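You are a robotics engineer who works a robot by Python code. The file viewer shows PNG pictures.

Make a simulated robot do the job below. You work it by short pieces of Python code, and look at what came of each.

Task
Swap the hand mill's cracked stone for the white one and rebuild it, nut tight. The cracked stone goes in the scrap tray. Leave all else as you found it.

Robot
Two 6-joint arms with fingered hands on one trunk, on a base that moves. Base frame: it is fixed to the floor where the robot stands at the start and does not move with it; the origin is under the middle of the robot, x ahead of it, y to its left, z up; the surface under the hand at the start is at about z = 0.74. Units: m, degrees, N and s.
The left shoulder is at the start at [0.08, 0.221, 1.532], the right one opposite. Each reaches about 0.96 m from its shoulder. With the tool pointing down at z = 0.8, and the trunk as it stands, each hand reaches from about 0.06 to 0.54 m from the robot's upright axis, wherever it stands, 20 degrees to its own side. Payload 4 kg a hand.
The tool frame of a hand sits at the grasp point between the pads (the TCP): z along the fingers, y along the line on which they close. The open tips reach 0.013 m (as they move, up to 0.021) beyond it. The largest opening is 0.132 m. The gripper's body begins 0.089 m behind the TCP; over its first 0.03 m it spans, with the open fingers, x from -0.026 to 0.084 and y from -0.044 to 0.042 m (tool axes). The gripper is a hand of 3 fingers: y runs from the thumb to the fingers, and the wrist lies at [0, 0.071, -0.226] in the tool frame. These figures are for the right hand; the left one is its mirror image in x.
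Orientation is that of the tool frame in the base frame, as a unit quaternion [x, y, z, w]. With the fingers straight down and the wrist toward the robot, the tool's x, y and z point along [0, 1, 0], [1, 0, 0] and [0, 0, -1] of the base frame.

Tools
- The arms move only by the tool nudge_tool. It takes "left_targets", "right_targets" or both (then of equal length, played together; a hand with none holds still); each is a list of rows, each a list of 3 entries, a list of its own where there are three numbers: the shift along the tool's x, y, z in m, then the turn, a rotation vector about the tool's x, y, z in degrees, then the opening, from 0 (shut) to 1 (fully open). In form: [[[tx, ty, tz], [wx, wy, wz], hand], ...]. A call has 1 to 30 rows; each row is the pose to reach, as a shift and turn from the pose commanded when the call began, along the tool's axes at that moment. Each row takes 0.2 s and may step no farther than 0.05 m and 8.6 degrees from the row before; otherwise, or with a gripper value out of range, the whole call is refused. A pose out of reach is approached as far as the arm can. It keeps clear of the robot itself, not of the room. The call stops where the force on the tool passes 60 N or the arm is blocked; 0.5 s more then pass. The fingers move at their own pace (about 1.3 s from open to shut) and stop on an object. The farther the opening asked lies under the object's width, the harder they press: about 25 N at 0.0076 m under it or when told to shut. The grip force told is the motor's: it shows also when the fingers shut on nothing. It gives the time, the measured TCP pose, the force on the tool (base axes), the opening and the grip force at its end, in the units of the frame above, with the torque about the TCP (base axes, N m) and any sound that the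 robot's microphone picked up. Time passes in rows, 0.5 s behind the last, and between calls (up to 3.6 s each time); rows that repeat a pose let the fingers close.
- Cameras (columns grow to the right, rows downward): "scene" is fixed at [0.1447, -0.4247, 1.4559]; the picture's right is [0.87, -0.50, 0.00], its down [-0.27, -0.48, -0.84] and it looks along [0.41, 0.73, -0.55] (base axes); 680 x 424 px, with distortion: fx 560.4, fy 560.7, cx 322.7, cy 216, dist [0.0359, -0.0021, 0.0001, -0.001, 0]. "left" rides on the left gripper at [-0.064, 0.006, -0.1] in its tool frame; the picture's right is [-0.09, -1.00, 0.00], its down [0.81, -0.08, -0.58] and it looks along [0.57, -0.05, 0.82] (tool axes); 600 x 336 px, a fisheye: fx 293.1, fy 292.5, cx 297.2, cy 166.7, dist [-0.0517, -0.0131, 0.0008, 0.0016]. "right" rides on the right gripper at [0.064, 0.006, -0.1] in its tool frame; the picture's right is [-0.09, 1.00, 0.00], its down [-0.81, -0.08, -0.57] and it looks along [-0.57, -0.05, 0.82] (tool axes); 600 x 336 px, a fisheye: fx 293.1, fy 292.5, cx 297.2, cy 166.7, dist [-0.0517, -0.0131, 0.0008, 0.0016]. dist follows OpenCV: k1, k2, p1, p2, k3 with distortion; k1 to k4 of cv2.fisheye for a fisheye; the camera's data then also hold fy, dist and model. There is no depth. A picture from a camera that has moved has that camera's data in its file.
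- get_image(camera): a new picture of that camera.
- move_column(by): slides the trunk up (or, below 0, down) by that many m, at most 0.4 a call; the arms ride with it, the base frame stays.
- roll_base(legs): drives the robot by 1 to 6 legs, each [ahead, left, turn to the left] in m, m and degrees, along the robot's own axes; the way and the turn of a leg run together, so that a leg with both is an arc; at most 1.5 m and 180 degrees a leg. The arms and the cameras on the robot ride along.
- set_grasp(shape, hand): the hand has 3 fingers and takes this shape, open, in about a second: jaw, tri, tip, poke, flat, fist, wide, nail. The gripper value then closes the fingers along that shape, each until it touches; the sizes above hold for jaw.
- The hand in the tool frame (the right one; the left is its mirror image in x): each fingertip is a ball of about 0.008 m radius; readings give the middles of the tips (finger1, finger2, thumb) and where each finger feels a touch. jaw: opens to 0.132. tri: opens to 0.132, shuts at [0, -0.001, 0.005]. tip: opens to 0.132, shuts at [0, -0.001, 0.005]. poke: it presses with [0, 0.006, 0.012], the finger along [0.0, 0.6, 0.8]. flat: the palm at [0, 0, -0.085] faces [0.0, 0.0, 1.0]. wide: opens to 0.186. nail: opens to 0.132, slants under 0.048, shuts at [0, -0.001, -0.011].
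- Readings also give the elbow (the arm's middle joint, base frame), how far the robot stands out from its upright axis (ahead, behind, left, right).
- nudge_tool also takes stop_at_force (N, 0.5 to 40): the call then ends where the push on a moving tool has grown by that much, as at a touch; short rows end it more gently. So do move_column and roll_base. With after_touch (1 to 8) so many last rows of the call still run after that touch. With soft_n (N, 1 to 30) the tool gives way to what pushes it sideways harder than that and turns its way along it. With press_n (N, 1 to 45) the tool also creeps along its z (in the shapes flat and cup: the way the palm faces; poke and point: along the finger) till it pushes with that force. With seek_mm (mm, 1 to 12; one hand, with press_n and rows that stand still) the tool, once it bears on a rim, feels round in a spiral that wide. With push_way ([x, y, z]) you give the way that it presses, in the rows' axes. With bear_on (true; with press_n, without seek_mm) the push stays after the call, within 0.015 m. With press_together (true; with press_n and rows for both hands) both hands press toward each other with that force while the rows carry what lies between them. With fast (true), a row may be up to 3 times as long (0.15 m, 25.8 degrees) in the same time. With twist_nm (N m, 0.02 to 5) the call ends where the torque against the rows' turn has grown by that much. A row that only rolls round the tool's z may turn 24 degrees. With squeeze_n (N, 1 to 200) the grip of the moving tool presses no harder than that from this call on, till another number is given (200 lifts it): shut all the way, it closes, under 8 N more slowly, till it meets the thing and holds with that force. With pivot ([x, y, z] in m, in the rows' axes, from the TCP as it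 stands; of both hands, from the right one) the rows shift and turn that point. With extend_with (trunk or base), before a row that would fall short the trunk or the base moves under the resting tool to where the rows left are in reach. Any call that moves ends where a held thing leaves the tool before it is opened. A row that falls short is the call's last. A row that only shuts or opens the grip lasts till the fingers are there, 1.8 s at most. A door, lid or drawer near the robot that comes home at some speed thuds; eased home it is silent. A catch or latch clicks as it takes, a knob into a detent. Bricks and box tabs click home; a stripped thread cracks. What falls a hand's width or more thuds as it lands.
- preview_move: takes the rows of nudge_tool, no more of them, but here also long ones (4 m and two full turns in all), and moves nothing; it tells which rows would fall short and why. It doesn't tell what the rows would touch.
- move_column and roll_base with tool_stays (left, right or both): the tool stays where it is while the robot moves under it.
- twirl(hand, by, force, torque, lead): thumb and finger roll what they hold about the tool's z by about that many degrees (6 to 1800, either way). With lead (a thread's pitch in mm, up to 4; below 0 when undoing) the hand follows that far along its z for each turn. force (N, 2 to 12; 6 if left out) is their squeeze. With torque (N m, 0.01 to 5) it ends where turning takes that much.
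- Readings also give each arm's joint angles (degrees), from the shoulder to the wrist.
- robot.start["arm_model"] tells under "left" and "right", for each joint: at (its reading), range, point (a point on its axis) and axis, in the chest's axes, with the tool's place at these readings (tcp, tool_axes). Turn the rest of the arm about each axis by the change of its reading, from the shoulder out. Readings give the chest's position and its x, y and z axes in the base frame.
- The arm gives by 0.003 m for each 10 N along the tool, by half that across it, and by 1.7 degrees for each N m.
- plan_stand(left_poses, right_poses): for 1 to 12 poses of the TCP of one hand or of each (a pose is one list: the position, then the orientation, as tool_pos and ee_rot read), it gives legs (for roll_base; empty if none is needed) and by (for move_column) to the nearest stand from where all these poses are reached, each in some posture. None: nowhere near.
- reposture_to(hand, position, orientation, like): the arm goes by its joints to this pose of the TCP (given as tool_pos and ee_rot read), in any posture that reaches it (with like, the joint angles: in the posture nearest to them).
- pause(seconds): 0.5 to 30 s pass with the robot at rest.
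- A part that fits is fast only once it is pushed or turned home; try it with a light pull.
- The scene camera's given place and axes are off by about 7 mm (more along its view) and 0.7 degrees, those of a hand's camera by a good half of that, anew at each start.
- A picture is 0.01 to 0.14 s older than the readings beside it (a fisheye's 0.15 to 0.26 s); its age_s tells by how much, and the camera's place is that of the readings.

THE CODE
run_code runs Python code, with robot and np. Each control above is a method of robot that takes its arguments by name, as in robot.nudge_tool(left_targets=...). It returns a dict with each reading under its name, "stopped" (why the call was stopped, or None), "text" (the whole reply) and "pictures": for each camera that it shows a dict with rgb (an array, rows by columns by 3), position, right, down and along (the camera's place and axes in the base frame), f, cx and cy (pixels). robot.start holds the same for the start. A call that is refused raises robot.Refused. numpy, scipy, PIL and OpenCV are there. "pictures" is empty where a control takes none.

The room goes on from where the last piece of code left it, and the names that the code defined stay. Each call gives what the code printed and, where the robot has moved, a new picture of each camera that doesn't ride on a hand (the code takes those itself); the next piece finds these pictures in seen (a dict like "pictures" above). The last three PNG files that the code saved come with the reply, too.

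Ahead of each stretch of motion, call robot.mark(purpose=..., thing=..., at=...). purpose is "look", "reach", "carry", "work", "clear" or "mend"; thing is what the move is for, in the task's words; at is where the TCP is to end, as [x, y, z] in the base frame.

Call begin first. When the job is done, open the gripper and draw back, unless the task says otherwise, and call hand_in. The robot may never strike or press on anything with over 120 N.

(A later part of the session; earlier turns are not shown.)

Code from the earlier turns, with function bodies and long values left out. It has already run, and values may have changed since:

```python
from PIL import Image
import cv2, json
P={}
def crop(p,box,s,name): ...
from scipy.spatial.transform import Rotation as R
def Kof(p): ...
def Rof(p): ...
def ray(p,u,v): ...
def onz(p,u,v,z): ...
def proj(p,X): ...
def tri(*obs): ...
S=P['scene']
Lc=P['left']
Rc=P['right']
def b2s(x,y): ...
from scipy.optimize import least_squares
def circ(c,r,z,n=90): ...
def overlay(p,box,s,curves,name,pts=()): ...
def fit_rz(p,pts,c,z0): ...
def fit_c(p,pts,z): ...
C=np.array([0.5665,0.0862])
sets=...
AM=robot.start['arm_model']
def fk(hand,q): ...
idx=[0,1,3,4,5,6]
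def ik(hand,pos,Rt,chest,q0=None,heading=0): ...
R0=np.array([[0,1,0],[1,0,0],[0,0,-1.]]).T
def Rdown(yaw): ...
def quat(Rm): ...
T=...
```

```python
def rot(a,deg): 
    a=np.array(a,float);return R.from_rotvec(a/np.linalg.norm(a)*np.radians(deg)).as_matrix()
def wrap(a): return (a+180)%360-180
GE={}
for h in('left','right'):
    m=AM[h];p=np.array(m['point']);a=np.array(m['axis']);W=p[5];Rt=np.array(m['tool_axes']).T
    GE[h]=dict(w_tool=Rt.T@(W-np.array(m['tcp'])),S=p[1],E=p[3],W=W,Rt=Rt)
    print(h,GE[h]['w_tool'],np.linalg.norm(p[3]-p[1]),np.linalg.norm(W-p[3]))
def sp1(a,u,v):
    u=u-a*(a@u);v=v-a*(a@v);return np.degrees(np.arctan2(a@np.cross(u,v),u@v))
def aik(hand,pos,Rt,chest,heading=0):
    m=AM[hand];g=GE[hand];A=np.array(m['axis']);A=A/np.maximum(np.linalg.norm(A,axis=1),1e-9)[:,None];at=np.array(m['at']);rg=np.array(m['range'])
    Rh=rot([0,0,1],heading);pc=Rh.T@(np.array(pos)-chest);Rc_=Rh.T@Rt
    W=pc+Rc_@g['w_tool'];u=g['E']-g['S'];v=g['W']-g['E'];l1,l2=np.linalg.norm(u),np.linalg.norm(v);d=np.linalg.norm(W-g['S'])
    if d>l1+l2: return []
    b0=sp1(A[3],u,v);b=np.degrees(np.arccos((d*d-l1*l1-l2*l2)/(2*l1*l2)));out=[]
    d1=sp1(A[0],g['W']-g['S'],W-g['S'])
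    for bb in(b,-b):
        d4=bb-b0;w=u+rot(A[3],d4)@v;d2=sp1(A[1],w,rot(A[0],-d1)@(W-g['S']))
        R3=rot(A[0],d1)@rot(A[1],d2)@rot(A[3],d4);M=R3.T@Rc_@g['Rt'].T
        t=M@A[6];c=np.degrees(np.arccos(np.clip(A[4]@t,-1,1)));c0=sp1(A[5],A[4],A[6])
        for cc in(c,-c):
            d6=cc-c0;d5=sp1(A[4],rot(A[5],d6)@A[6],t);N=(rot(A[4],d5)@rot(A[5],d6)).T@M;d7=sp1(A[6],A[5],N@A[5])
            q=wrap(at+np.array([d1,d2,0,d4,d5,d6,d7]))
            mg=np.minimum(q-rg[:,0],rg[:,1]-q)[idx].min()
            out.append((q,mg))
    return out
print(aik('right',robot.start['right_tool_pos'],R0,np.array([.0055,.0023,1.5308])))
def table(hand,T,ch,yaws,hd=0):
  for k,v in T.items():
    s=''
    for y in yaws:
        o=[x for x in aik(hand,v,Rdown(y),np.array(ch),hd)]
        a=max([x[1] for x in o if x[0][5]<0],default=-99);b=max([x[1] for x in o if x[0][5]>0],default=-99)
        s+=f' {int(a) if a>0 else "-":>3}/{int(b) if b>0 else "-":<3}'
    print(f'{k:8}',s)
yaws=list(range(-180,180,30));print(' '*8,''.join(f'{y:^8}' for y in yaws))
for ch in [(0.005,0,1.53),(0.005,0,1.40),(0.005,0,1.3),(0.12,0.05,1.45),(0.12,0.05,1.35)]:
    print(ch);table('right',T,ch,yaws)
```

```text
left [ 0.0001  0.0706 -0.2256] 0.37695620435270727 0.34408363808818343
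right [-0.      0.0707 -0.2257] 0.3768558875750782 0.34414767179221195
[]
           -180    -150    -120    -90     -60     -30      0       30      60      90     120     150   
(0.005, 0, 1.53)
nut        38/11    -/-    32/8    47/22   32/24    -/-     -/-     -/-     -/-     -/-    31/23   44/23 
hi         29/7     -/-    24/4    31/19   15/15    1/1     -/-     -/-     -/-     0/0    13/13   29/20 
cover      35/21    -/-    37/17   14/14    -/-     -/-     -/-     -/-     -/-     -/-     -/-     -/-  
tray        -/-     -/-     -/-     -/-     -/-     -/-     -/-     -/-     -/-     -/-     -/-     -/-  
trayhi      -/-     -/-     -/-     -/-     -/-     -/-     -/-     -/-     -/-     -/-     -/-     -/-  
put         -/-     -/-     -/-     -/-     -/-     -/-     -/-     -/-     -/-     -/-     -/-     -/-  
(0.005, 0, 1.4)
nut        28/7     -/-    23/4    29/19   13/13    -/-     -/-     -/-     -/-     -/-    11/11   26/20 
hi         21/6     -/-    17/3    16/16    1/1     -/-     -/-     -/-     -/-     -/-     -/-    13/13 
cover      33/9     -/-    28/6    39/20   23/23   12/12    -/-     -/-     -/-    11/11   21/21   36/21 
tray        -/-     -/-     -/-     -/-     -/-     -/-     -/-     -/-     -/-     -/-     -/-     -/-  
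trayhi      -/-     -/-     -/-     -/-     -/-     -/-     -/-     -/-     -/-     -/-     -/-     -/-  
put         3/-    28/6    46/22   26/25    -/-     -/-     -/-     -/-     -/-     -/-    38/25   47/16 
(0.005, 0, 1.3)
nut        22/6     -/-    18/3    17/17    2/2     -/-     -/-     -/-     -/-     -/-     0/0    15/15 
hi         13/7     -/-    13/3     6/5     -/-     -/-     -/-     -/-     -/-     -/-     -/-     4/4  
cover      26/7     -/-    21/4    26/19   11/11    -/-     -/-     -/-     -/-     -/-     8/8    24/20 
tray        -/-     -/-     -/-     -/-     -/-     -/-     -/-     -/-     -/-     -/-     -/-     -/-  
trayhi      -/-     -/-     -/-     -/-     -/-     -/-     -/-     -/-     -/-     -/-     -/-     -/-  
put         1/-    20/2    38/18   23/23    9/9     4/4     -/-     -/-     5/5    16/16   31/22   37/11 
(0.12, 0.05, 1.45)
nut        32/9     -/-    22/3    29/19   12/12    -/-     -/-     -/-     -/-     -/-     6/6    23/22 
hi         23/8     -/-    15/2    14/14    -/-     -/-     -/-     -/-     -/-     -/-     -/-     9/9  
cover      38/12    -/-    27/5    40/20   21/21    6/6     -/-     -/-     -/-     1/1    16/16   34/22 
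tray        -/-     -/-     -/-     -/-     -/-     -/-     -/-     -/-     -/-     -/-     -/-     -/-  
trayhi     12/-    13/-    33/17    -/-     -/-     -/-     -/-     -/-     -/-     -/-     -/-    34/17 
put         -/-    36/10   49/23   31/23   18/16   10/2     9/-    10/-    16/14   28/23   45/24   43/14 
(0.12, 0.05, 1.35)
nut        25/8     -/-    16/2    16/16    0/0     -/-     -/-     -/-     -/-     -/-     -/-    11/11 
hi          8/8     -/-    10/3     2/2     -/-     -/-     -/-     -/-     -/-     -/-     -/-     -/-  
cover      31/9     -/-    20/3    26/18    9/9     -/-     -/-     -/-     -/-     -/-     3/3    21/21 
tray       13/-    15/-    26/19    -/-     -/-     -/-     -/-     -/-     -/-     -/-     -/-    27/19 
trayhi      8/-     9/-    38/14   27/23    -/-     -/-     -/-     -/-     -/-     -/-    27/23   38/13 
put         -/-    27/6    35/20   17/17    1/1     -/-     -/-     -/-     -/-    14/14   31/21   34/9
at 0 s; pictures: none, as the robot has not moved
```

```python
# obstacles
print('board TL',tri((S,561/2,153/2),(Lc,211/2,234/2)),'board BL',tri((S,487/2,391/2),(Lc,563/2,57/2)))
print('disp board TL',tri((S,383/2,67/2),(Lc,447/2,670/2)))
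bl=onz(S,752/2,546/2,.74);print('board BR',bl,'TR',onz(S,866/2,260/2,1.04),onz(S,866/2,260/2,1.0))
print('green base',[onz(S,u/2,v/2,.748) for u,v in[(335,477),(415,533),(528,475),(443,424)]])
print('post foot',onz(S,467/2,458/2,.748),[onz(S,447/2,272/2,z) for z in(.9,.95,1.0)])
print('box',[onz(S,u/2,v/2,.74) for u,v in[(505,655),(559,705),(619,665)]],[onz(S,u/2,v/2,.87) for u,v in[(470,527),(557,487),(643,546),(550,595)]])
print('grid',[onz(S,u/2,v/2,.745) for u,v in[(858,531),(905,583),(880,594)]])
def mg(hand,pos,yaw,ch,hd):
    o=[x for x in aik(hand,pos,Rdown(yaw),ch,hd) if x[0][5]<0 and x[0][3]>5]
    return max([x[1] for x in o],default=-30)
import itertools,time
res=[];t0=time.time()
for x,y,hd,z in itertools.product((.05,.1,.15,.2),(-.1,-.05,0,.05,.1),(0,15,30),(1.35,1.42,1.49)):
    ch=np.array([x,y,z]);m=[]
    m.append(mg('right',(.566,.086,.89),193,ch,hd));m.append(mg('right',(.566,.086,.96),193,ch,hd))
    m.append(max(mg('right',(.566,.086,1.02),w,ch,hd) for w in(160,180,195)))
    m.append(max(mg('right',(.86,-.01,.83),w,ch,hd) for w in(160,180,195)))
    m.append(max(mg('left',(.397,.707,.8),w,ch,hd) for w in(150,180,210,270)))
    m.append(max(mg('left',(.566,.086,1.02),w,ch,hd) for w in(90,120,140,195,220)))
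    res.append((min(m),x,y,hd,z,np.round(m)))
res.sort(key=lambda r:-r[0])
for r in res[:15]:print(r)
print(time.time()-t0)
```

```text
board TL (array([0.685 , 0.7145, 1.0165]), [0.0030964782302449157, 0.0030964782302445957]) board BL (array([0.5544, 0.6821, 0.7509]), [1.2370505968654806e-05, 1.237050596864174e-05])
disp board TL (array([0.6223, 1.1543, 1.0112]), [0.003751422519781075, 0.003751422519781659])
board BR [0.6744 0.2879 0.74  ] TR [0.7637 0.2691 1.04  ] [0.8232 0.3359 1.    ]
green base [array([0.3432, 0.6013, 0.748 ]), array([0.3844, 0.4659, 0.748 ]), array([0.5256, 0.5014, 0.748 ]), array([0.4827, 0.6433, 0.748 ])]
post foot [0.4805 0.5645 0.748 ] [array([0.5316, 0.7156, 0.9   ]), array([0.4968, 0.6131, 0.95  ]), array([0.462 , 0.5105, 1.    ])]
box [array([0.3966, 0.2701, 0.74  ]), array([0.4124, 0.1929, 0.74  ]), array([0.4789, 0.2087, 0.74  ])] [array([0.386 , 0.2972, 0.87  ]), array([0.4746, 0.3124, 0.87  ]), array([0.5001, 0.2029, 0.87  ]), array([0.4075, 0.1865, 0.87  ])]
grid [array([0.778 , 0.2496, 0.745 ]), array([0.7665, 0.1643, 0.745 ]), array([0.7356, 0.1638, 0.745 ])]
(np.float64(23.712268806068778), 0.1, 0, 30, 1.49, array([29., 24., 24., 40., 36., 29.]))
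(np.float64(23.544526521218586), 0.15, 0, 15, 1.49, array([34., 29., 24., 34., 47., 28.]))
(np.float64(22.959879993816074), 0.15, -0.05, 15, 1.49, array([39., 33., 27., 30., 39., 23.]))
(np.float64(22.488718305667135), 0.15, -0.05, 30, 1.49, array([41., 31., 23., 51., 22., 24.]))
(np.float64(22.26728130946509), 0.2, -0.05, 15, 1.49, array([44., 34., 26., 45., 45., 22.]))
(np.float64(22.25033937348786), 0.15, 0.05, 15, 1.49, array([28., 24., 22., 43., 48., 27.]))
(np.float64(21.651230473408077), 0.2, 0, 15, 1.49, array([40., 30., 22., 51., 47., 24.]))
(np.float64(21.176516688986737), 0.2, -0.1, 15, 1.49, array([43., 33., 26., 41., 29., 21.]))
(np.float64(19.752978999249194), 0.2, 0.05, 0, 1.49, array([31., 26., 25., 36., 25., 20.]))
(np.float64(19.656472770915457), 0.2, -0.05, 30, 1.49, array([38., 28., 20., 52., 39., 23.]))
(np.float64(19.624175012995295), 0.2, 0.1, 0, 1.49, array([24., 20., 20., 43., 27., 20.]))
(np.float64(19.030707110583705), 0.15, 0, 30, 1.49, array([36., 25., 19., 46., 46., 27.]))
(np.float64(18.518948493682046), 0.1, -0.05, 30, 1.42, array([29., 24., 19., 45., 40., 19.]))
(np.float64(17.741639270250843), 0.15, 0, 15, 1.42, array([29., 24., 18., 44., 39., 18.]))
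(np.float64(17.663134962317457), 0.1, 0.05, 30, 1.49, array([22., 18., 18., 41., 49., 33.]))
6.77868127822876
at 0 s; pictures: none, as the robot has not moved
```

```python
def best(hand,pos,yaw,ch,hd):
    o=[x for x in aik(hand,pos,Rdown(yaw) if np.isscalar(yaw) else yaw,ch,hd) if x[0][5]<0 and x[0][3]>3]
    return max(o,key=lambda x:x[1]) if o else (None,-30)
def armpts(hand,q,ch,hd):
    p,Rm,pts=fk(hand,q);Rh=rot([0,0,1],hd);return [Rh@x+ch for x in (pts[1],pts[3],pts[5],p)]
def sight(hand,q,ch,hd,tgt):
    a=armpts(hand,q,ch,hd);o=S['position'];d=np.array(tgt)-o;d/=np.linalg.norm(d);m=9
    for s,e in((a[0],a[1]),(a[1],a[2])):
        for t in np.linspace(0,1,12):
            v=s+(e-s)*t-o;m=min(m,np.degrees(np.arccos(v@d/np.linalg.norm(v))-np.arcsin(min(1,.055/np.linalg.norm(v)))))
    return m
res=[]
for x,y,hd,z in itertools.product((.06,.09,.12,.15,.18),(0,.05,.1,.15),(0,8,15,25),(1.43,1.48,1.53)):
    ch=np.array([x,y,z]);m=[]
    q,a=best('right',(.566,.086,.89),193,ch,hd);m.append(a)
    if q is None: continue
    m.append(mg('right',(.566,.086,1.02),180,ch,hd))
    m.append(max(mg('right',(.86,0.0,.83),w,ch,hd) for w in(160,180)))
    m.append(max(mg('right',(.66,-.14,.80),w,ch,hd) for w in(150,180)))
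    m.append(max(mg('left',(.566,.086,1.02),w,ch,hd) for w in(110,200)))
    if min(m)>10: res.append((round(sight('right',q,ch,hd,(.566,.086,.89)),1),x,y,hd,z,np.round(m),np.round(q)))
res.sort(key=lambda r:-r[0])
for r in res[:25]:print(r)
```

```text
(np.float64(6.1), 0.18, 0.15, 25, 1.53, array([16., 11., 31., 33., 30.]), array([  -5.,  -31.,    0.,  115.,  -15.,  -47., -156.]))
(np.float64(6.0), 0.15, 0.15, 15, 1.53, array([12., 18., 36., 24., 29.]), array([ -13.,  -20.,    0.,  108.,  -13.,  -50., -160.]))
(np.float64(5.6), 0.09, 0.1, 25, 1.53, array([14., 23., 13., 30., 37.]), array([  -5.,  -15.,    0.,  104.,  -14.,  -51., -158.]))
(np.float64(5.5), 0.18, 0.15, 15, 1.53, array([17., 15., 37., 22., 27.]), array([ -17.,  -24.,    0.,  111.,  -16.,  -50., -155.]))
(np.float64(5.4), 0.18, 0.15, 0, 1.53, array([15., 23., 12., 31., 23.]), array([ -31.,  -15.,    0.,  104.,  -14.,  -52., -157.]))
(np.float64(5.4), 0.18, 0.15, 8, 1.53, array([16., 19., 37., 27., 25.]), array([ -24.,  -20.,    0.,  108.,  -15.,  -51., -156.]))
(np.float64(5.1), 0.12, 0.1, 25, 1.53, array([18., 20., 35., 30., 36.]), array([  -8.,  -19.,    0.,  107.,  -17.,  -51., -154.]))
(np.float64(4.7), 0.09, 0.1, 25, 1.48, array([12., 17., 37., 25., 30.]), array([  -5.,  -15.,    0.,  113.,  -13.,  -59., -160.]))
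(np.float64(4.6), 0.18, 0.15, 0, 1.48, array([12., 17., 38., 26., 20.]), array([ -31.,  -15.,    0.,  113.,  -13.,  -60., -160.]))
(np.float64(4.5), 0.18, 0.15, 8, 1.48, array([14., 12., 34., 22., 22.]), array([ -24.,  -20.,    0.,  117.,  -14.,  -59., -158.]))
(np.float64(4.4), 0.09, 0.1, 15, 1.48, array([13., 20., 11., 31., 29.]), array([ -16.,   -9.,    0.,  107.,  -13.,  -60., -159.]))
(np.float64(4.2), 0.12, 0.1, 25, 1.48, array([15., 14., 35., 25., 29.]), array([  -8.,  -19.,    0.,  116.,  -15.,  -59., -157.]))
(np.float64(4.2), 0.15, 0.1, 25, 1.53, array([24., 17., 41., 29., 35.]), array([ -12.,  -22.,    0.,  110.,  -20.,  -52., -148.]))
(np.float64(4.0), 0.15, 0.1, 15, 1.53, array([23., 22., 30., 36., 34.]), array([ -22.,  -16.,    0.,  105.,  -19.,  -53., -149.]))
(np.float64(3.9), 0.12, 0.1, 8, 1.48, array([15., 22., 14., 34., 27.]), array([ -26.,   -9.,    0.,  107.,  -15.,  -61., -157.]))
(np.float64(3.9), 0.12, 0.1, 15, 1.48, array([16., 19., 37., 31., 28.]), array([ -19.,  -13.,    0.,  111.,  -15.,  -61., -156.]))
(np.float64(3.8), 0.18, 0.15, 0, 1.43, array([10., 12., 31., 22., 17.]), array([ -31.,  -15.,    0.,  121.,  -12.,  -68., -162.]))
(np.float64(3.7), 0.06, 0.05, 25, 1.48, array([17., 23., 17., 35., 32.]), array([ -10.,   -7.,    0.,  105.,  -16.,  -61., -155.]))
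(np.float64(3.7), 0.09, 0.1, 8, 1.43, array([10., 17., 18., 29., 21.]), array([ -23.,   -4.,    0.,  110.,  -12.,  -69., -162.]))
(np.float64(3.7), 0.09, 0.1, 15, 1.43, array([11., 17., 37., 27., 22.]), array([ -16.,   -8.,    0.,  115.,  -12.,  -69., -161.]))
(np.float64(3.5), 0.15, 0.1, 0, 1.48, array([17., 24., 17., 36., 27.]), array([ -35.,   -7.,    0.,  106.,  -16.,  -62., -155.]))
(np.float64(3.4), 0.12, 0.1, 0, 1.43, array([12., 19., 12., 31., 19.]), array([ -33.,   -3.,    0.,  109.,  -13.,  -69., -160.]))
(np.float64(3.3), 0.15, 0.1, 25, 1.48, array([20., 10., 34., 24., 28.]), array([ -12.,  -23.,    0.,  119.,  -18.,  -59., -152.]))
(np.float64(3.2), 0.12, 0.1, 8, 1.43, array([13., 19., 38., 29., 20.]), array([ -26.,   -8.,    0.,  114.,  -14.,  -69., -159.]))
(np.float64(3.2), 0.12, 0.1, 15, 1.43, array([14., 14., 34., 27., 21.]), array([ -19.,  -12.,    0.,  118.,  -14.,  -69., -158.]))
at 0 s; pictures: none, as the robot has not moved
```

```python
ST={'r':robot.start}
def upd(r,show=True,hand=None):
    ST['r']=r
    if show:
        print('stopped:',r['stopped'],'t',r.get('t'))
        for h in([hand] if hand else['left','right']):
            print(h,'pos',r[h+'_tool_pos'],'yaw/tilt',np.round(yawtilt(R.from_quat(r[h+'_ee_rot']).as_matrix()),1),'F',r[h+'_contact_force'],'T',r[h+'_torque'],'w',r[h+'_grip_width'],'gf',r[h+'_finger_force'],'q',r[h+'_joint angles'])
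        known=('t:','left_','right_','trunk travel','robot x','stands out','chest ')
        for l in r['text'].split('\n'):
            if not l.startswith(known) or 'touch' in l: print('  |',l)
    return r
def yawtilt(Rm): return np.array([np.degrees(np.arctan2(Rm[1,1],Rm[0,1]))%360,np.degrees(Rm[0,2]),np.degrees(Rm[1,2])])
def pose(h): r=ST['r'];return np.array(r[h+'_tool_pos']),R.from_quat(r[h+'_ee_rot']).as_matrix()
robot.mark(purpose='reach',thing='hand mill',at=[0.81,0.233,1.104])
r=upd(robot.roll_base(legs=[[0.158,0.074,15]]))
print(r['text'])
```

```text
stopped: None t 2.6
left pos [0.4771, 0.8934, 1.104] yaw/tilt [15.1 -0.1 -0.2] F [0.1, -0.7, 0.5] T [0.02, -0.01, 0.01] w 0.1323 gf 0.0 q [41.7, 66.2, 0.0, 16.2, -27.4, -112.0, -45.3]
right pos [0.8114, 0.2334, 1.1067] yaw/tilt [15.3 -0.1 -0.2] F [0.4, 0.5, 0.3] T [0.04, -0.03, -0.01] w 0.1321 gf 0.0 q [-15.0, 71.8, 0.0, 4.6, 10.5, -115.1, 16.1]
t: 2.6
left_tool_pos: [0.4771, 0.8934, 1.104]
left_ee_rot: [0.608, 0.794, -0.002, 0.0]
left_contact_force: [0.1, -0.7, 0.5]
left_torque: [0.02, -0.01, 0.01]
left_grip_width: 0.1323
left_finger_force: 0.0
left_shape: jaw
left_fingertips: [[-0.0117, 0.0739, 0.0055], [0.0123, 0.074, 0.0044], [-0.0003, -0.0749, 0.0044]]
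left_joint angles: [41.7, 66.2, 0.0, 16.2, -27.4, -112.0, -45.3]
left_elbow: [0.3587, 0.6306, 1.4165]
right_tool_pos: [0.8114, 0.2334, 1.1067]
right_ee_rot: [0.607, 0.795, -0.002, 0.0]
right_contact_force: [0.4, 0.5, 0.3]
right_torque: [0.04, -0.03, -0.01]
right_grip_width: 0.1321
right_finger_force: 0.0
right_shape: jaw
right_fingertips: [[0.0114, 0.0743, 0.0048], [-0.0117, 0.0747, 0.0046], [0.0003, -0.0753, 0.0042]]
right_joint angles: [-15.0, 71.8, 0.0, 4.6, 10.5, -115.1, 16.1]
right_elbow: [0.5985, 0.0858, 1.4511]
trunk travel left (down, up): [-0.784, 0.056]
robot x, y, heading: [0.1396, 0.0909, 15.5]
stands out: [0.815, 0.29, 0.739, 0.306]
chest position: [0.1484, 0.0968, 1.5325]
chest axes: [[0.965, 0.2622, -0.0034], [-0.2622, 0.965, -0.0014], [0.0029, 0.0022, 1.0]]
at 3 s; pictures: scene
```

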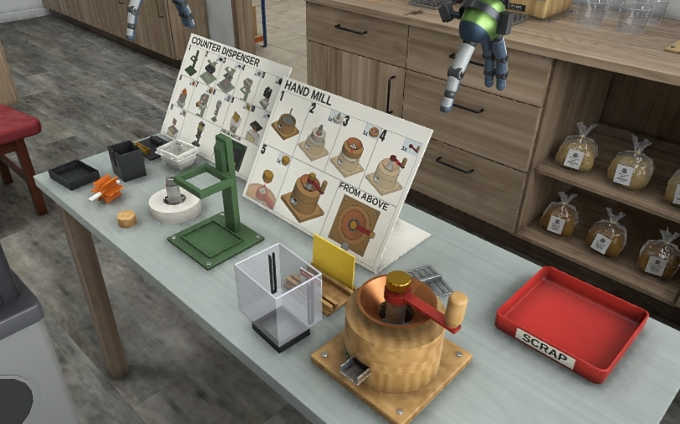

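```python
PIC={}
def snap(c,key=None,save=None,s=2):
    p=robot.get_image(camera=c)['pictures'][c]
    if c!='scene': p['tool']=pose(c)
    if key: PIC[key]=p
    if save: crop(p,(0,0,p['rgb'].shape[1],p['rgb'].shape[0]),s,save)
    return p
snap('right','r1','a.png');snap('left','l1','b.png')
def chest():
    r=ST['r'];a=r['chest axes'];return np.array(r['chest position']),np.degrees(np.arctan2(a[0][1],a[0][0]))*1
ch=np.array(ST['r']['chest position']);HD=15.2
def fkw(hand,q):
    p,Rm,_=fk(hand,q);Rh=rot([0,0,1],HD);return Rh@p+np.array(ST['r']['chest position']),Rh@Rm
q0=np.array(ST['r']['right_joint angles']);print(fkw('right',q0))
q1,m=best('right',(.566,.086,1.02),165,ch,HD);print(q1,m)
for t in np.linspace(0,1,11):
    p,Rm=fkw('right',q0+(q1-q0)*t);print(round(t,1),p,np.round(yawtilt(Rm)),np.round(q0+(q1-q0)*t))
```

```text
(array([0.8094, 0.2305, 1.1112]), array([[-0.263 ,  0.9648,  0.003 ],
       [ 0.9648,  0.263 ,  0.0014],
       [ 0.0006,  0.0032, -1.    ]]))
[ -27.7552  -11.0636    0.      122.0562  -33.0458  -87.685  -127.7482] 24.943797109709237
0.0 [0.8094 0.2305 1.1112] [15.  0.  0.] [ -15.   72.    0.    5.   10. -115.   16.]
0.1 [0.8158 0.2562 1.0726] [28.  4.  8.] [ -16.   64.    0.   16.    6. -112.    2.]
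0.2 [0.8102 0.2752 1.0409] [42.  6. 15.] [ -18.   55.    0.   28.    2. -110.  -13.]
0.3 [0.7934 0.2857 1.0155] [57.  5. 21.] [ -19.   47.    0.   40.   -3. -107.  -27.]
0.4 [0.7674 0.2864 0.9957] [74.  3. 24.] [ -20.   39.    0.   52.   -7. -104.  -41.]
0.5 [0.7347 0.2764 0.9814] [91. -0. 26.] [ -21.   30.    0.   63.  -11. -101.  -56.]
0.6 [0.6982 0.2558 0.9729] [108.  -3.  24.] [-23.  22.   0.  75. -16. -99. -70.]
0.7 [0.6608 0.2251 0.971 ] [125.  -5.  21.] [-24.  14.   0.  87. -20. -96. -85.]
0.8 [0.6252 0.1854 0.977 ] [139.  -6.  15.] [-25.   6.   0.  99. -24. -93. -99.]
0.9 [0.5932 0.1384 0.9928] [153.  -4.   8.] [ -26.   -3.    0.  110.  -29.  -90. -113.]
1.0 [0.5659 0.086  1.02  ] [165.   0.   0.] [ -28.  -11.    0.  122.  -33.  -88. -128.]
at 3 s; pictures: a.png, b.png
```

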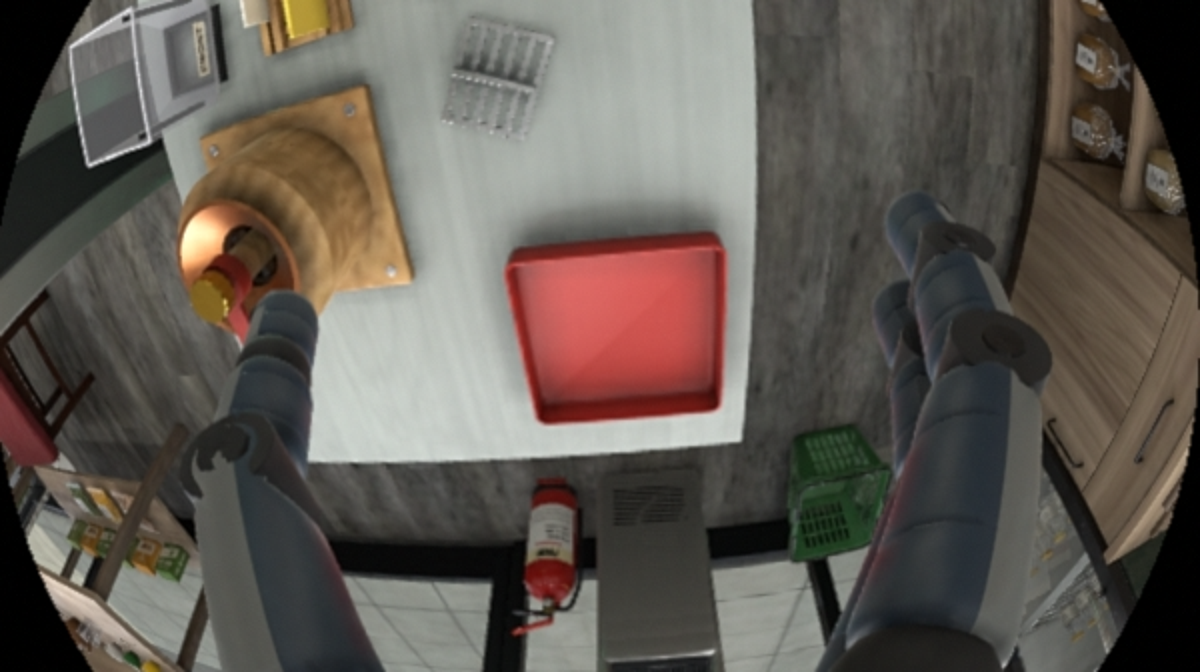

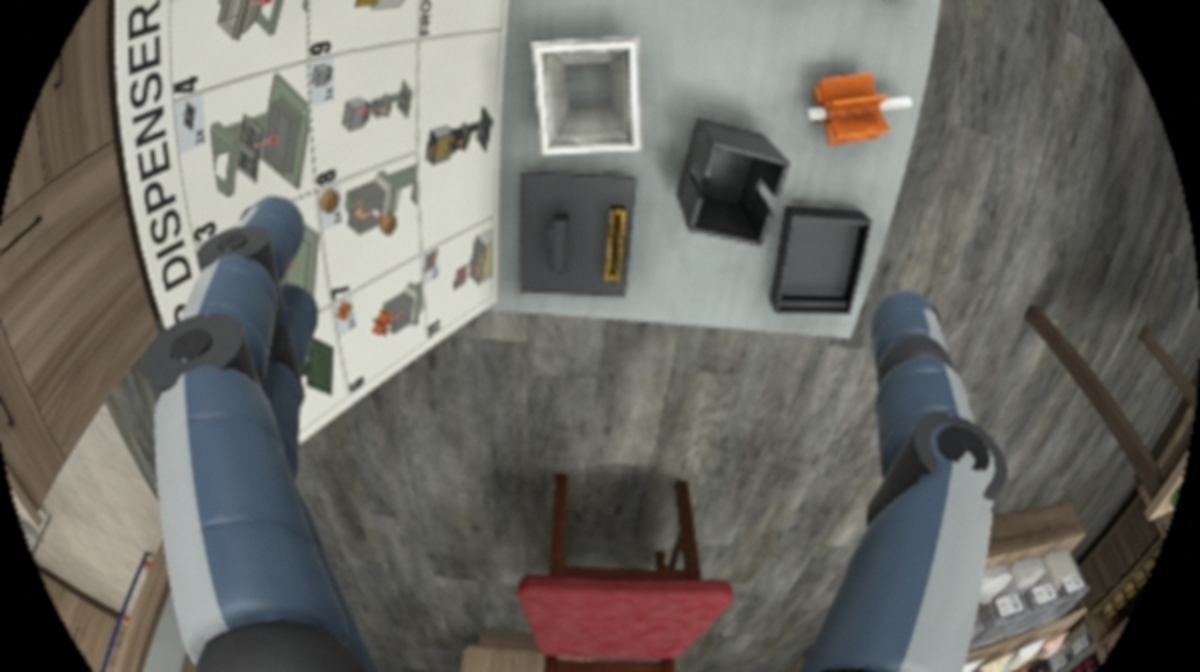

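```python
from scipy.spatial.transform import Slerp
def to_rows(hand,poses,opens,base=None):
    p0,Rm0=base or pose(hand);rows=[]
    if np.isscalar(opens): opens=[opens]*len(poses)
    for (p,Rm),o in zip(poses,opens):
        rows.append([(Rm0.T@(np.array(p)-p0)).tolist(),np.degrees(R.from_matrix(Rm0.T@Rm).as_rotvec()).tolist(),float(o)])
    return rows
def check(hand,poses,verbose=False):
    ch=np.array(ST['r']['chest position']);ms=[];qs=[]
    pp,pR=pose(hand);ds=[];da=[]
    for p,Rm in poses:
        o=[x for x in aik(hand,p,Rm,ch,HD) if x[0][5]<0 and x[0][3]>0]
        q,m=max(o,key=lambda x:x[1]) if o else (np.zeros(7),-99);ms.append(m);qs.append(q)
        ds.append(np.linalg.norm(p-pp));da.append(np.degrees(R.from_matrix(pR.T@Rm).magnitude()));pp,pR=p,Rm
        if verbose: print(np.round(p,3),np.round(yawtilt(Rm)),np.round(q),round(m))
    print('n',len(poses),'min margin',round(min(ms),1),'max step',round(max(ds),4),round(max(da),1),'max dq',np.abs(np.diff(qs,axis=0)).max().round(1) if len(qs)>1 else 0)
    return ms
def ease(n,a=0.2):
    t=(np.arange(n)+.5)/n;v=np.minimum(1,np.minimum(t,1-t)/a+.15);s=np.cumsum(v);return s/s[-1]
p0,Rs=pose('right');p1=np.array([.566,.086,1.02])
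def flip(A,dirn,n=26):
    out=[]
    for s in ease(n,.12):
        tl=A*np.sin(np.pi*s**.8)
        Rm=rot([np.sin(np.radians(dirn)),-np.cos(np.radians(dirn)),0],tl)@Rdown(15.3+(165-15.3)*s)
        out.append((p0+(p1-p0)*s,Rm))
    return out
for A in(20,25,30):
    for d in (30,50,70): print(A,d,end=' ');print(np.round(check('right',flip(A,d))[:14]))
```

```text
20 30 n 26 min margin -19.0 max step 0.0126 6.9 max dq 13.6
[-10. -15. -18. -19. -19. -18. -17. -16. -14. -11.  -9.  -7.  -4.  -1.]
20 50 n 26 min margin -19.2 max step 0.0126 6.9 max dq 13.4
[-10. -15. -18. -19. -19. -19. -18. -16. -14. -12.  -9.  -7.  -4.  -1.]
20 70 n 26 min margin -19.8 max step 0.0126 6.9 max dq 12.9
[-10. -15. -18. -19. -20. -20. -19. -17. -16. -14. -11.  -9.  -6.  -3.]
25 30 n 26 min margin -18.0 max step 0.0126 7.3 max dq 14.3
[-11. -15. -17. -18. -18. -16. -15. -13. -10.  -8.  -6.  -3.  -0.   2.]
25 50 n 26 min margin -18.2 max step 0.0126 7.3 max dq 14.1
[-11. -15. -18. -18. -18. -17. -15. -13. -11.  -8.  -6.  -3.  -1.   2.]
25 70 n 26 min margin -18.8 max step 0.0126 7.3 max dq 13.4
[-10. -15. -18. -19. -19. -18. -17. -15. -13. -11.  -8.  -6.  -3.  -0.]
30 30 n 26 min margin -17.1 max step 0.0126 7.8 max dq 15.0
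[-12. -15. -17. -17. -16. -14. -12.  -9.  -7.  -4.  -2.   1.   4.   6.]
30 50 n 26 min margin -17.2 max step 0.0126 7.8 max dq 14.8
[-11. -15. -17. -17. -16. -15. -12. -10.  -7.  -5.  -2.   1.   4.   6.]
30 70 n 26 min margin -18.0 max step 0.0126 7.8 max dq 13.9
[-11. -15. -17. -18. -18. -16. -15. -13. -10.  -8.  -5.  -2.   0.   3.]
at 3 s; pictures: none, as the robot has not moved
```

```python
def flip2(n=27):
    out=[]
    for s in ease(n,.12):
        q=q0+(q1-q0)*s
        pd=p0+(p1-p0)*s
        def f(x):
            qq=q.copy();qq[0]=x[0];qq[1]=x[1];p,_=fkw('right',qq);p=p+(p0-fkw('right',q0)[0])*(1-s)
            sh=np.array(ST['r']['chest position'])[:2]+rot([0,0,1],HD)[:2,:2]@np.array([.074,-.224])
            a=p[:2]-sh;b=pd[:2]-sh
            return [p[2]-pd[2],a[0]*b[1]-a[1]*b[0]]
        x=least_squares(f,q[:2]).x;q[:2]=x
        p,Rm=fkw('right',q);out.append((p+(p0-fkw('right',q0)[0])*(1-s),Rm))
    return out
path=flip2();check('right',path,True)
rows=to_rows('right',path,0.5)
print(robot.preview_move(right_targets=rows)['text'])
```

```text
[0.816 0.237 1.106] [17.  1.  1.] [0. 0. 0. 0. 0. 0. 0.] -99
[0.825 0.242 1.103] [19.  3.  4.] [0. 0. 0. 0. 0. 0. 0.] -99
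[0.837 0.25  1.1  ] [24.  5.  7.] [0. 0. 0. 0. 0. 0. 0.] -99
[0.848 0.257 1.097] [29.  7. 11.] [0. 0. 0. 0. 0. 0. 0.] -99
[0.856 0.262 1.093] [34.  9. 14.] [0. 0. 0. 0. 0. 0. 0.] -99
[0.862 0.266 1.09 ] [39. 10. 17.] [ -15.   62.    0.   23.    2. -107.  -12.] 8
[0.866 0.269 1.086] [44. 11. 19.] [ -15.   59.    0.   29.    0. -107.  -18.] 8
[0.867 0.27  1.083] [50. 11. 22.] [ -14.   55.    0.   35.   -2. -106.  -24.] 9
[0.866 0.27  1.079] [56. 11. 24.] [ -14.   52.    0.   40.   -3. -105.  -29.] 10
[0.863 0.269 1.076] [63. 11. 26.] [ -14.   49.    0.   45.   -5. -104.  -35.] 11
[0.858 0.266 1.072] [70. 11. 27.] [ -14.   46.    0.   50.   -7. -103.  -41.] 12
[0.851 0.262 1.069] [77. 10. 28.] [ -14.   43.    0.   55.   -9. -102.  -47.] 13
[0.842 0.257 1.065] [84.  9. 29.] [ -14.   40.    0.   60.  -10. -101.  -53.] 14
[0.832 0.251 1.062] [91.  8. 29.] [ -15.   37.    0.   65.  -12. -100.  -59.] 15
[0.82  0.243 1.058] [98.  7. 29.] [-15.  34.   0.  70. -14. -99. -64.] 16
[0.806 0.235 1.055] [105.   6.  28.] [-15.  30.   0.  75. -16. -98. -70.] 17
[0.79  0.226 1.051] [111.   5.  27.] [-15.  27.   0.  80. -17. -97. -76.] 18
[0.773 0.215 1.048] [117.   4.  26.] [-16.  24.   0.  84. -19. -96. -82.] 19
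[0.754 0.204 1.044] [123.   3.  24.] [-17.  20.   0.  89. -21. -95. -88.] 20
[0.734 0.191 1.041] [129.   3.  22.] [-17.  16.   0.  94. -23. -94. -94.] 21
[0.711 0.177 1.037] [135.   2.  19.] [-18.  12.   0.  99. -25. -93. -99.] 22
[0.687 0.162 1.033] [140.   1.  16.] [ -20.    8.    0.  104.  -26.  -92. -105.] 23
[0.66  0.145 1.03 ] [146.   1.  13.] [ -21.    4.    0.  108.  -28.  -91. -111.] 24
[0.63  0.126 1.026] [152.   0.   9.] [ -23.   -1.    0.  113.  -30.  -90. -117.] 25
[0.6   0.107 1.023] [158.   0.   5.] [ -25.   -6.    0.  118.  -31.  -89. -122.] 26
[0.578 0.093 1.021] [163.   0.   2.] [ -27.   -9.    0.  121.  -33.  -88. -126.] 26
[0.566 0.086 1.02 ] [165.   0.   0.] [ -28.  -11.    0.  122.  -33.  -88. -128.] 25
n 27 min margin -99 max step 0.0359 7.6 max dq 107.0
every row is in reach
right fingertips at the last pose, as now bent (base frame): [[0.489, 0.091, 1.015], [0.495, 0.115, 1.015], [0.636, 0.064, 1.016]]
at 3 s; pictures: scene
```

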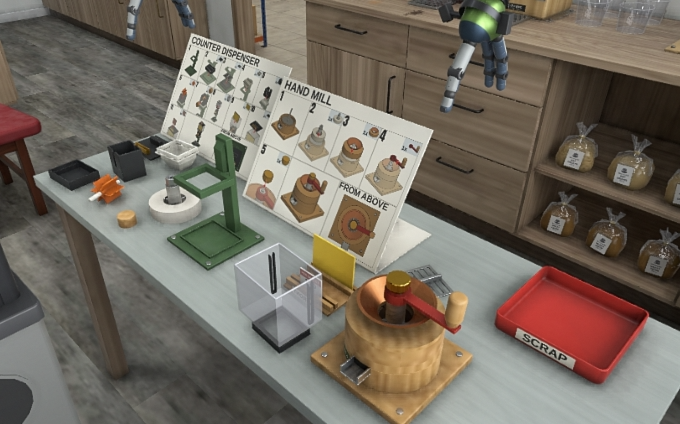

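```python
def flip2(n=27):
    out=[]
    for s in ease(n,.12):
        q=q0+(q1-q0)*s
        pd=p0+(p1-p0)*s+np.array([0,-.05,.012])*np.sin(np.pi*s)
        def f(x):
            qq=q.copy();qq[0]=x[0];qq[1]=x[1];p,_=fkw('right',qq);p=p+(p0-fkw('right',q0)[0])*(1-s)
            sh=np.array(ST['r']['chest position'])[:2]+rot([0,0,1],HD)[:2,:2]@np.array([.074,-.224])
            a=p[:2]-sh;b=pd[:2]-sh
            return [p[2]-pd[2],a[0]*b[1]-a[1]*b[0]]
        x=least_squares(f,q[:2]).x;q[:2]=x
        p,Rm=fkw('right',q);out.append((p+(p0-fkw('right',q0)[0])*(1-s),Rm))
    out[-1]=(p1,Rdown(165))
    return out
path=flip2();check('right',path)
pv=robot.preview_move(right_targets=to_rows('right',path,0.5))['text'];print(pv)
if 'every row is in reach' in pv:
    robot.mark(purpose='reach',thing='nut',at=p1.tolist())
    r=upd(robot.set_grasp(shape='tip',hand='right'),hand='right')
    r=upd(robot.nudge_tool(right_targets=to_rows('right',path,np.linspace(1,.5,len(path)))),hand='right')
    print(r['right_fingertips'],r['chest position'])
    snap('right','r2','a.png')
```

```text
n 27 min margin -99 max step 0.038 8.3 max dq 107.1
every row is in reach
right fingertips at the last pose, as now bent (base frame): [[0.489, 0.091, 1.015], [0.495, 0.115, 1.015], [0.636, 0.064, 1.016]]
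stopped: None t 3.5
right pos [0.8131, 0.2343, 1.1057] yaw/tilt [15.3 -0.1 -0.2] F [-0.1, -0.1, -0.2] T [0.0, -0.02, -0.04] w 0.1321 gf 0.1 q [-15.0, 71.8, 0.0, 4.7, 10.5, -115.1, 16.1]
stopped: None t 5.3
right pos [0.8667, 0.2436, 1.0994] yaw/tilt [29.   8.4 11.8] F [0.7, -0.4, -0.5] T [0.0, 0.04, 0.01] w 0.1207 gf 0.1 q [-12.8, 74.0, 0.0, 0.5, 4.4, -101.1, -4.1]
  | right hand out of reach, approached as far as the arm can: row 5 (row 5: joint 3 at its end (1 is at the shoulder); short by 0.005 m and 3.0 degrees)
  | right joints allow a turn about the tool's z of: [20.0, -10.0]
[[0.0122, 0.0693, 0.0046], [-0.0119, 0.0684, 0.0051], [0.0002, -0.0701, 0.0035]] [0.149, 0.098, 1.5316]
at 5 s; pictures: scene, a.png
```

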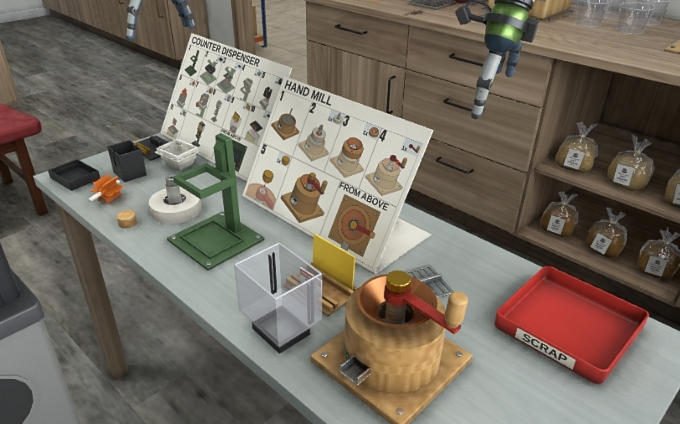

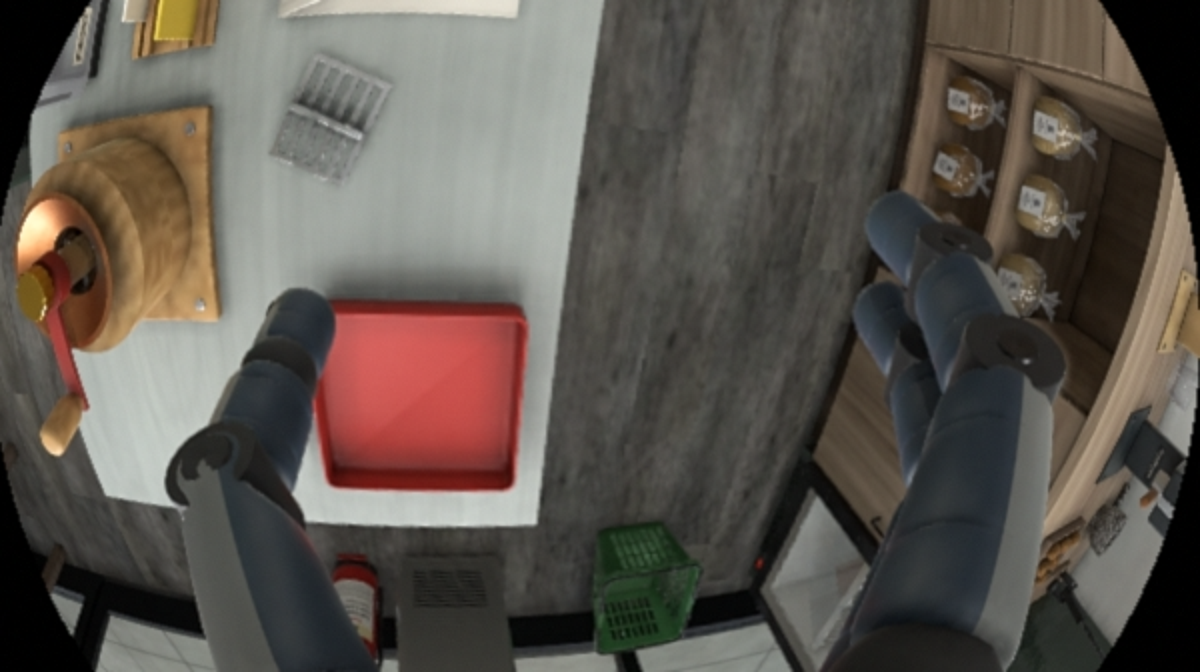

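```python
q0=np.array(ST['r']['right_joint angles'])
def boardclear(p,Rm,half=.075):
    pts=[p+Rm@np.array(v) for v in [(0,half,.013),(0,-half,.013),(0,0,.013),(.084,0,-.089),(0,.06,-.05),(0,-.06,-.05)]]
    a=np.array([.80,.31,1.016]);b=np.array([.685,.7145,1.016]);c=np.array([.674,.288,.74]);d=9
    for x in pts:
        for s,e in((a,b),(a,c)):
            t=np.clip((x-s)@(e-s)/((e-s)@(e-s)),0,1);d=min(d,np.linalg.norm(x-s-t*(e-s)))
    return d
for tgt,yw in [((.566,.086,1.04),165),((.66,.06,1.07),140),((.72,.08,1.08),125)]:
    qq,m=best('right',tgt,yw,ch,HD);print(tgt,np.round(qq),m)
    for t in np.linspace(0,1,11):
        p,Rm=fkw('right',q0+(qq-q0)*t);print('  ',round(t,1),p,round(boardclear(p,Rm),3))
```

```text
(0.566, 0.086, 1.04) [ -28.  -10.    0.  125.  -33.  -91. -130.] 22.31904703833527
   0.0 [0.8642 0.2406 1.105 ] 0.118
   0.1 [0.8632 0.2654 1.0741] 0.09
   0.2 [0.8502 0.2824 1.0471] 0.06
   0.3 [0.827  0.2904 1.0242] 0.032
   0.4 [0.7958 0.2884 1.0058] 0.015
   0.5 [0.759  0.2764 0.9925] 0.033
   0.6 [0.7191 0.2545 0.9851] 0.072
   0.7 [0.6782 0.2234 0.985 ] 0.12
   0.8 [0.6383 0.1842 0.9931] 0.175
   0.9 [0.6008 0.1383 1.0109] 0.224
   1.0 [0.5665 0.0872 1.0391] 0.281
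(0.66, 0.06, 1.07) [ -17.    5.    0.  114.  -39. -102. -122.] 13.450760038536657
   0.0 [0.8642 0.2406 1.105 ] 0.118
   0.1 [0.8728 0.2519 1.0854] 0.108
   0.2 [0.8721 0.2571 1.0686] 0.097
   0.3 [0.8632 0.2556 1.0546] 0.086
   0.4 [0.8472 0.2471 1.0435] 0.077
   0.5 [0.8253 0.2316 1.0356] 0.044
   0.6 [0.7986 0.2093 1.0316] 0.044
   0.7 [0.7681 0.1804 1.0322] 0.089
   0.8 [0.7346 0.1456 1.0382] 0.145
   0.9 [0.6986 0.1056 1.0503] 0.208
   1.0 [0.6605 0.0612 1.0691] 0.278
(0.72, 0.08, 1.08) [ -15.   16.    0.  100.  -42. -108. -111.] 7.322244216198996
   0.0 [0.8642 0.2406 1.105 ] 0.118
   0.1 [0.8741 0.2471 1.0913] 0.115
   0.2 [0.877  0.2488 1.0797] 0.11
   0.3 [0.8734 0.2454 1.07  ] 0.105
   0.4 [0.8643 0.2367 1.0624] 0.101
   0.5 [0.8501 0.2226 1.0571] 0.08
   0.6 [0.8315 0.2034 1.0544] 0.063
   0.7 [0.809  0.1791 1.0548] 0.072
   0.8 [0.7829 0.1504 1.0588] 0.107
   0.9 [0.7533 0.1175 1.0668] 0.157
   1.0 [0.7205 0.0812 1.0791] 0.213
at 5 s; pictures: none, as the robot has not moved
```

```python
def spline_path(hand,wps,vmax=0.035,wmax=7.5,nmin=3,a=.25,blend=0.03):
    """wps: list of (pos,Rm); corners rounded, eased"""
    pts=[pose(hand)]+[(np.array(p,float),Rm) for p,Rm in wps]
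    L=[max(np.linalg.norm(b[0]-a_[0])/vmax,np.degrees(R.from_matrix(a_[1].T@b[1]).magnitude())/wmax,1e-3) for a_,b in zip(pts,pts[1:])]
    u=np.r_[0,np.cumsum(L)];Pp=np.array([p for p,_ in pts]);sl=Slerp(u,R.from_matrix([m for _,m in pts]))
    def at(x):
        p=np.array([np.interp(x,u,Pp[:,k]) for k in range(3)])
        for i in range(1,len(pts)-1):
            la=np.linalg.norm(Pp[i]-Pp[i-1]);lb=np.linalg.norm(Pp[i+1]-Pp[i])
            if min(la,lb)<1e-4: continue
            fa=min(.5,blend/la);fb=min(.5,blend/lb);ua=u[i]-fa*L[i-1];ub=u[i]+fb*L[i]
            if ua<x<ub:
                t=(x-ua)/(ub-ua);A=Pp[i]+(Pp[i-1]-Pp[i])*fa;B=Pp[i]+(Pp[i+1]-Pp[i])*fb
                p=(1-t)**2*A+2*t*(1-t)*Pp[i]+t*t*B
        return p,sl(np.clip(x,0,u[-1])).as_matrix()
    n=max(nmin,int(np.ceil(u[-1])))
    while True:
        s=ease(n,a)*u[-1]
        if np.diff(np.r_[0,s]).max()<=1.0 or n>=30: break
        n+=1
    return [at(x) for x in s]
def go(hand,wps,op,vmax=0.035,wmax=7.5,blend=0.03,nmin=3,dry=False,**kw):
    path=spline_path(hand,wps,vmax,wmax,nmin=nmin,blend=blend);ms=check(hand,path,dry)
    if dry: return path
    assert min(ms)>2,'joint margin'
    if isinstance(op,tuple): op=np.linspace(op[0],op[1],len(path)+1)[1:]
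    return upd(robot.nudge_tool(**{hand+'_targets':to_rows(hand,path,op)},**kw),hand=hand)
tgt=(.68,.04,1.08);qq,m=best('right',tgt,140,ch,HD)
cl=[boardclear(*fkw('right',q0+(qq-q0)*t)) for t in np.linspace(0,1,21)];print(qq,m,min(cl))
if min(cl)>.05:
    robot.mark(purpose='reach',thing='nut',at=[.566,.086,1.0])
    r=upd(robot.reposture_to(hand='right',position=list(tgt),orientation=quat(Rdown(140)),like=qq.tolist()),hand='right')
    snap('right','r3','a.png')
    if r['stopped'] is None and np.linalg.norm(np.array(r['right_tool_pos'])-tgt)<.01:
        r=go('right',[((.566,.086,1.0),Rdown(165))],(0.9,0.5))
        print(r['right_fingertips'],r['chest position'])
        snap('right','r4','b.png')
```

```text
[ -12.8268    6.2163    0.      114.1407  -37.3859 -100.5181 -125.7412] 14.48190181312323 0.05512291478579825
stopped: None t 9.6
right pos [0.6803, 0.0404, 1.0803] yaw/tilt [140.1   0.   -0.1] F [-0.1, 0.5, 0.0] T [0.02, 0.02, 0.01] w 0.1207 gf 0.0 q [-12.7, 6.0, 0.0, 115.2, -37.4, -100.9, -126.2]
n 6 min margin 15.8 max step 0.0296 5.0 max dq 4.0
stopped: None t 11.5
right pos [0.565, 0.0868, 0.997] yaw/tilt [164.9   0.1   0.1] F [0.0, -0.4, 0.1] T [0.01, -0.03, 0.0] w 0.0665 gf 0.1 q [-28.0, -12.4, 0.0, 119.7, -33.4, -84.4, -125.2]
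  | right joints allow a turn about the tool's z of: [50.0, -40.0]
[[0.0125, 0.042, 0.0049], [-0.0116, 0.0419, 0.0047], [-0.0005, -0.0428, 0.0047]] [0.1472, 0.0963, 1.5317]
at 11 s; pictures: scene, a.png, b.png
```

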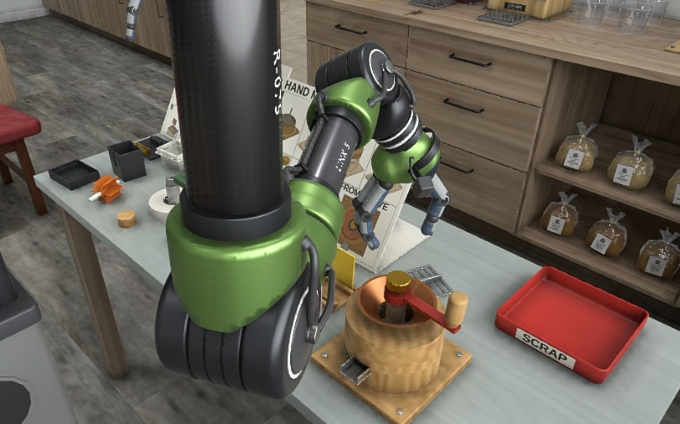

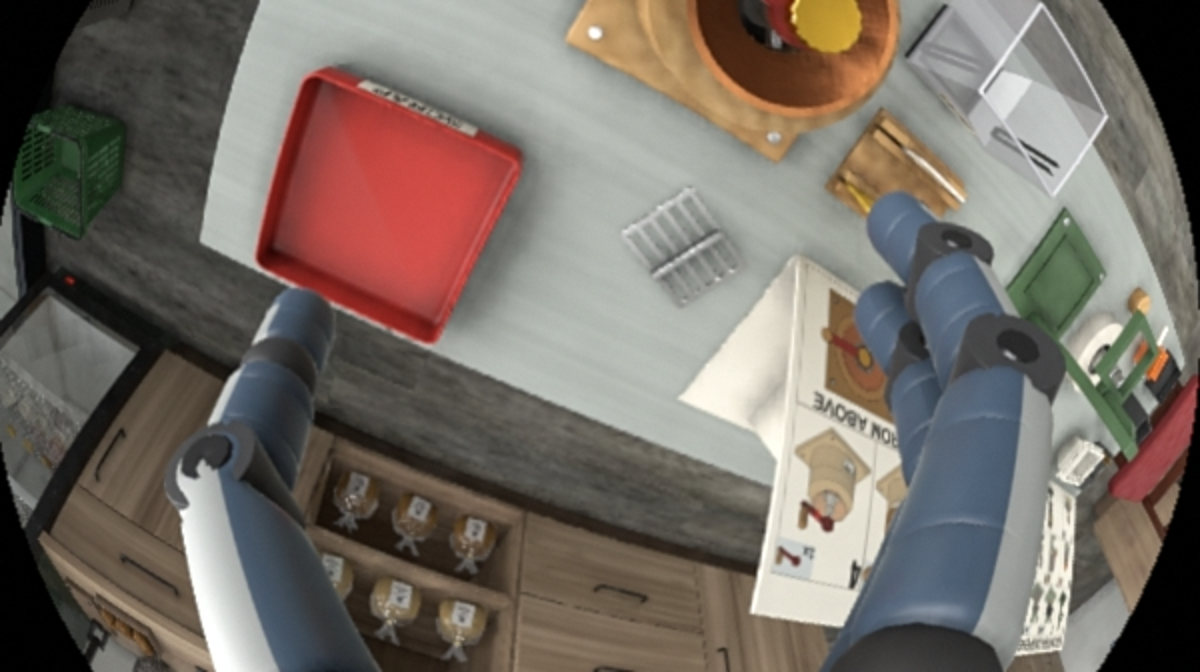

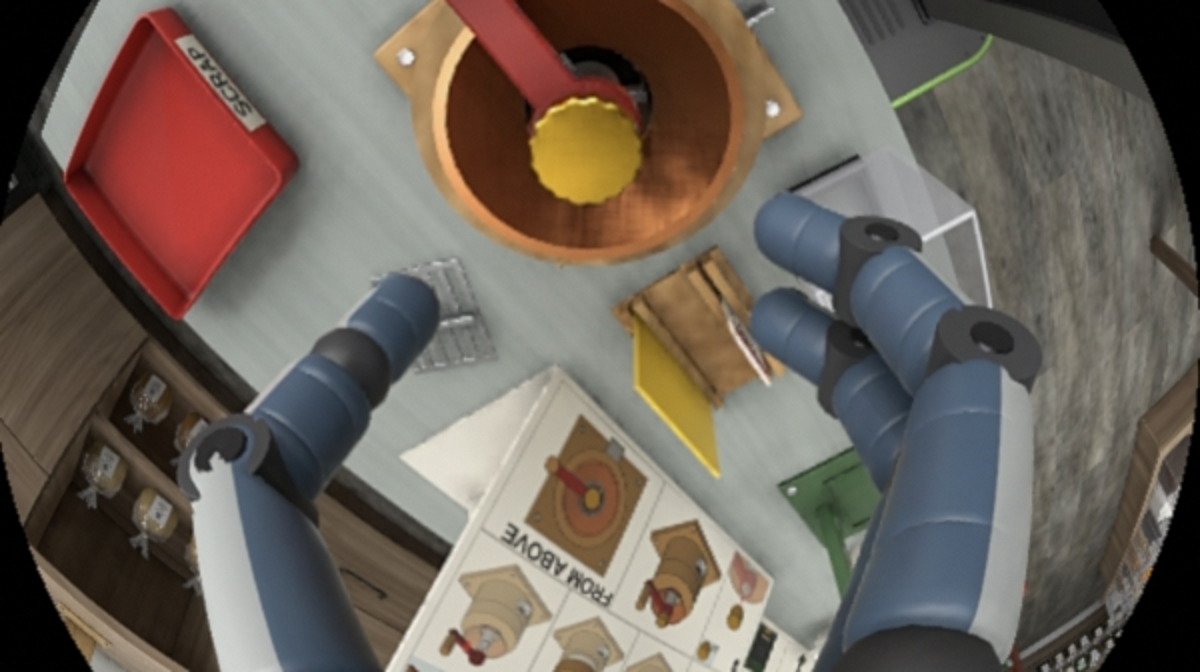

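```python
PIC['S']=S;PIC['r0']=Rc;PIC['l0']=Lc
PIC['r0']['tool']=(np.array(robot.start['right_tool_pos']),R.from_quat(robot.start['right_ee_rot']).as_matrix())
PIC['l0']['tool']=(np.array(robot.start['left_tool_pos']),R.from_quat(robot.start['left_ee_rot']).as_matrix())
OB2={'r0':dict(B2=(376,69),TR1=(445,343),TR2=(975,176)),
'r1':dict(B1=(214,151),B4=(349,109),B3=(391,271),N=(208,299),P4=(366,86),P3=(411,281),TR2=(742,441)),
'r2':dict(B1=(68,147),B4=(189,128),B3=(200,304),N=(31,297),TR2=(537,525),BF=(518,17),P4=(211,107),P3=(219,320),TR1=(104,495)),
'r3':dict(B3=(595,33),B4=(773,137),N=(826,22),BF=(680,399),P4=(777,160),P3=(568,38),TR2=(202,240)),
'r4':dict(B3=(405,56),B1=(772,109),N=(586,150),BF=(401,457),P3=(375,54)),
'S':dict(B1=(649,709),B2=(799,822),B3=(918,708),N=(797,556),BF=(862,470),P3=(945,711))}
def montage(OB,name,w=14,s=6,cols=8):
    tiles=[]
    for k,d in OB.items():
        for n,(u,v) in d.items():
            u=u/2-.5;v=v/2-.5
            M=np.array([[s,0,-(u-w)*s],[0,s,-(v-w)*s]],float)
            t=cv2.warpAffine(PIC[k]['rgb'],M,(2*w*s,2*w*s),flags=cv2.INTER_CUBIC)
            cv2.drawMarker(t,(w*s,w*s),(0,255,0),cv2.MARKER_CROSS,12,1);cv2.putText(t,f'{k} {n}',(2,14),0,.5,(0,0,255),2);tiles.append(t)
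    while len(tiles)%cols: tiles.append(tiles[0]*0)
    Image.fromarray(np.vstack([np.hstack(tiles[i:i+cols]) for i in range(0,len(tiles),cols)])).save(name)
montage(OB2,'a.png')
crop(PIC['r4'],(170,0,440,190),5,'b.png')
```

```text
at 11 s; pictures: a.png, b.png
```

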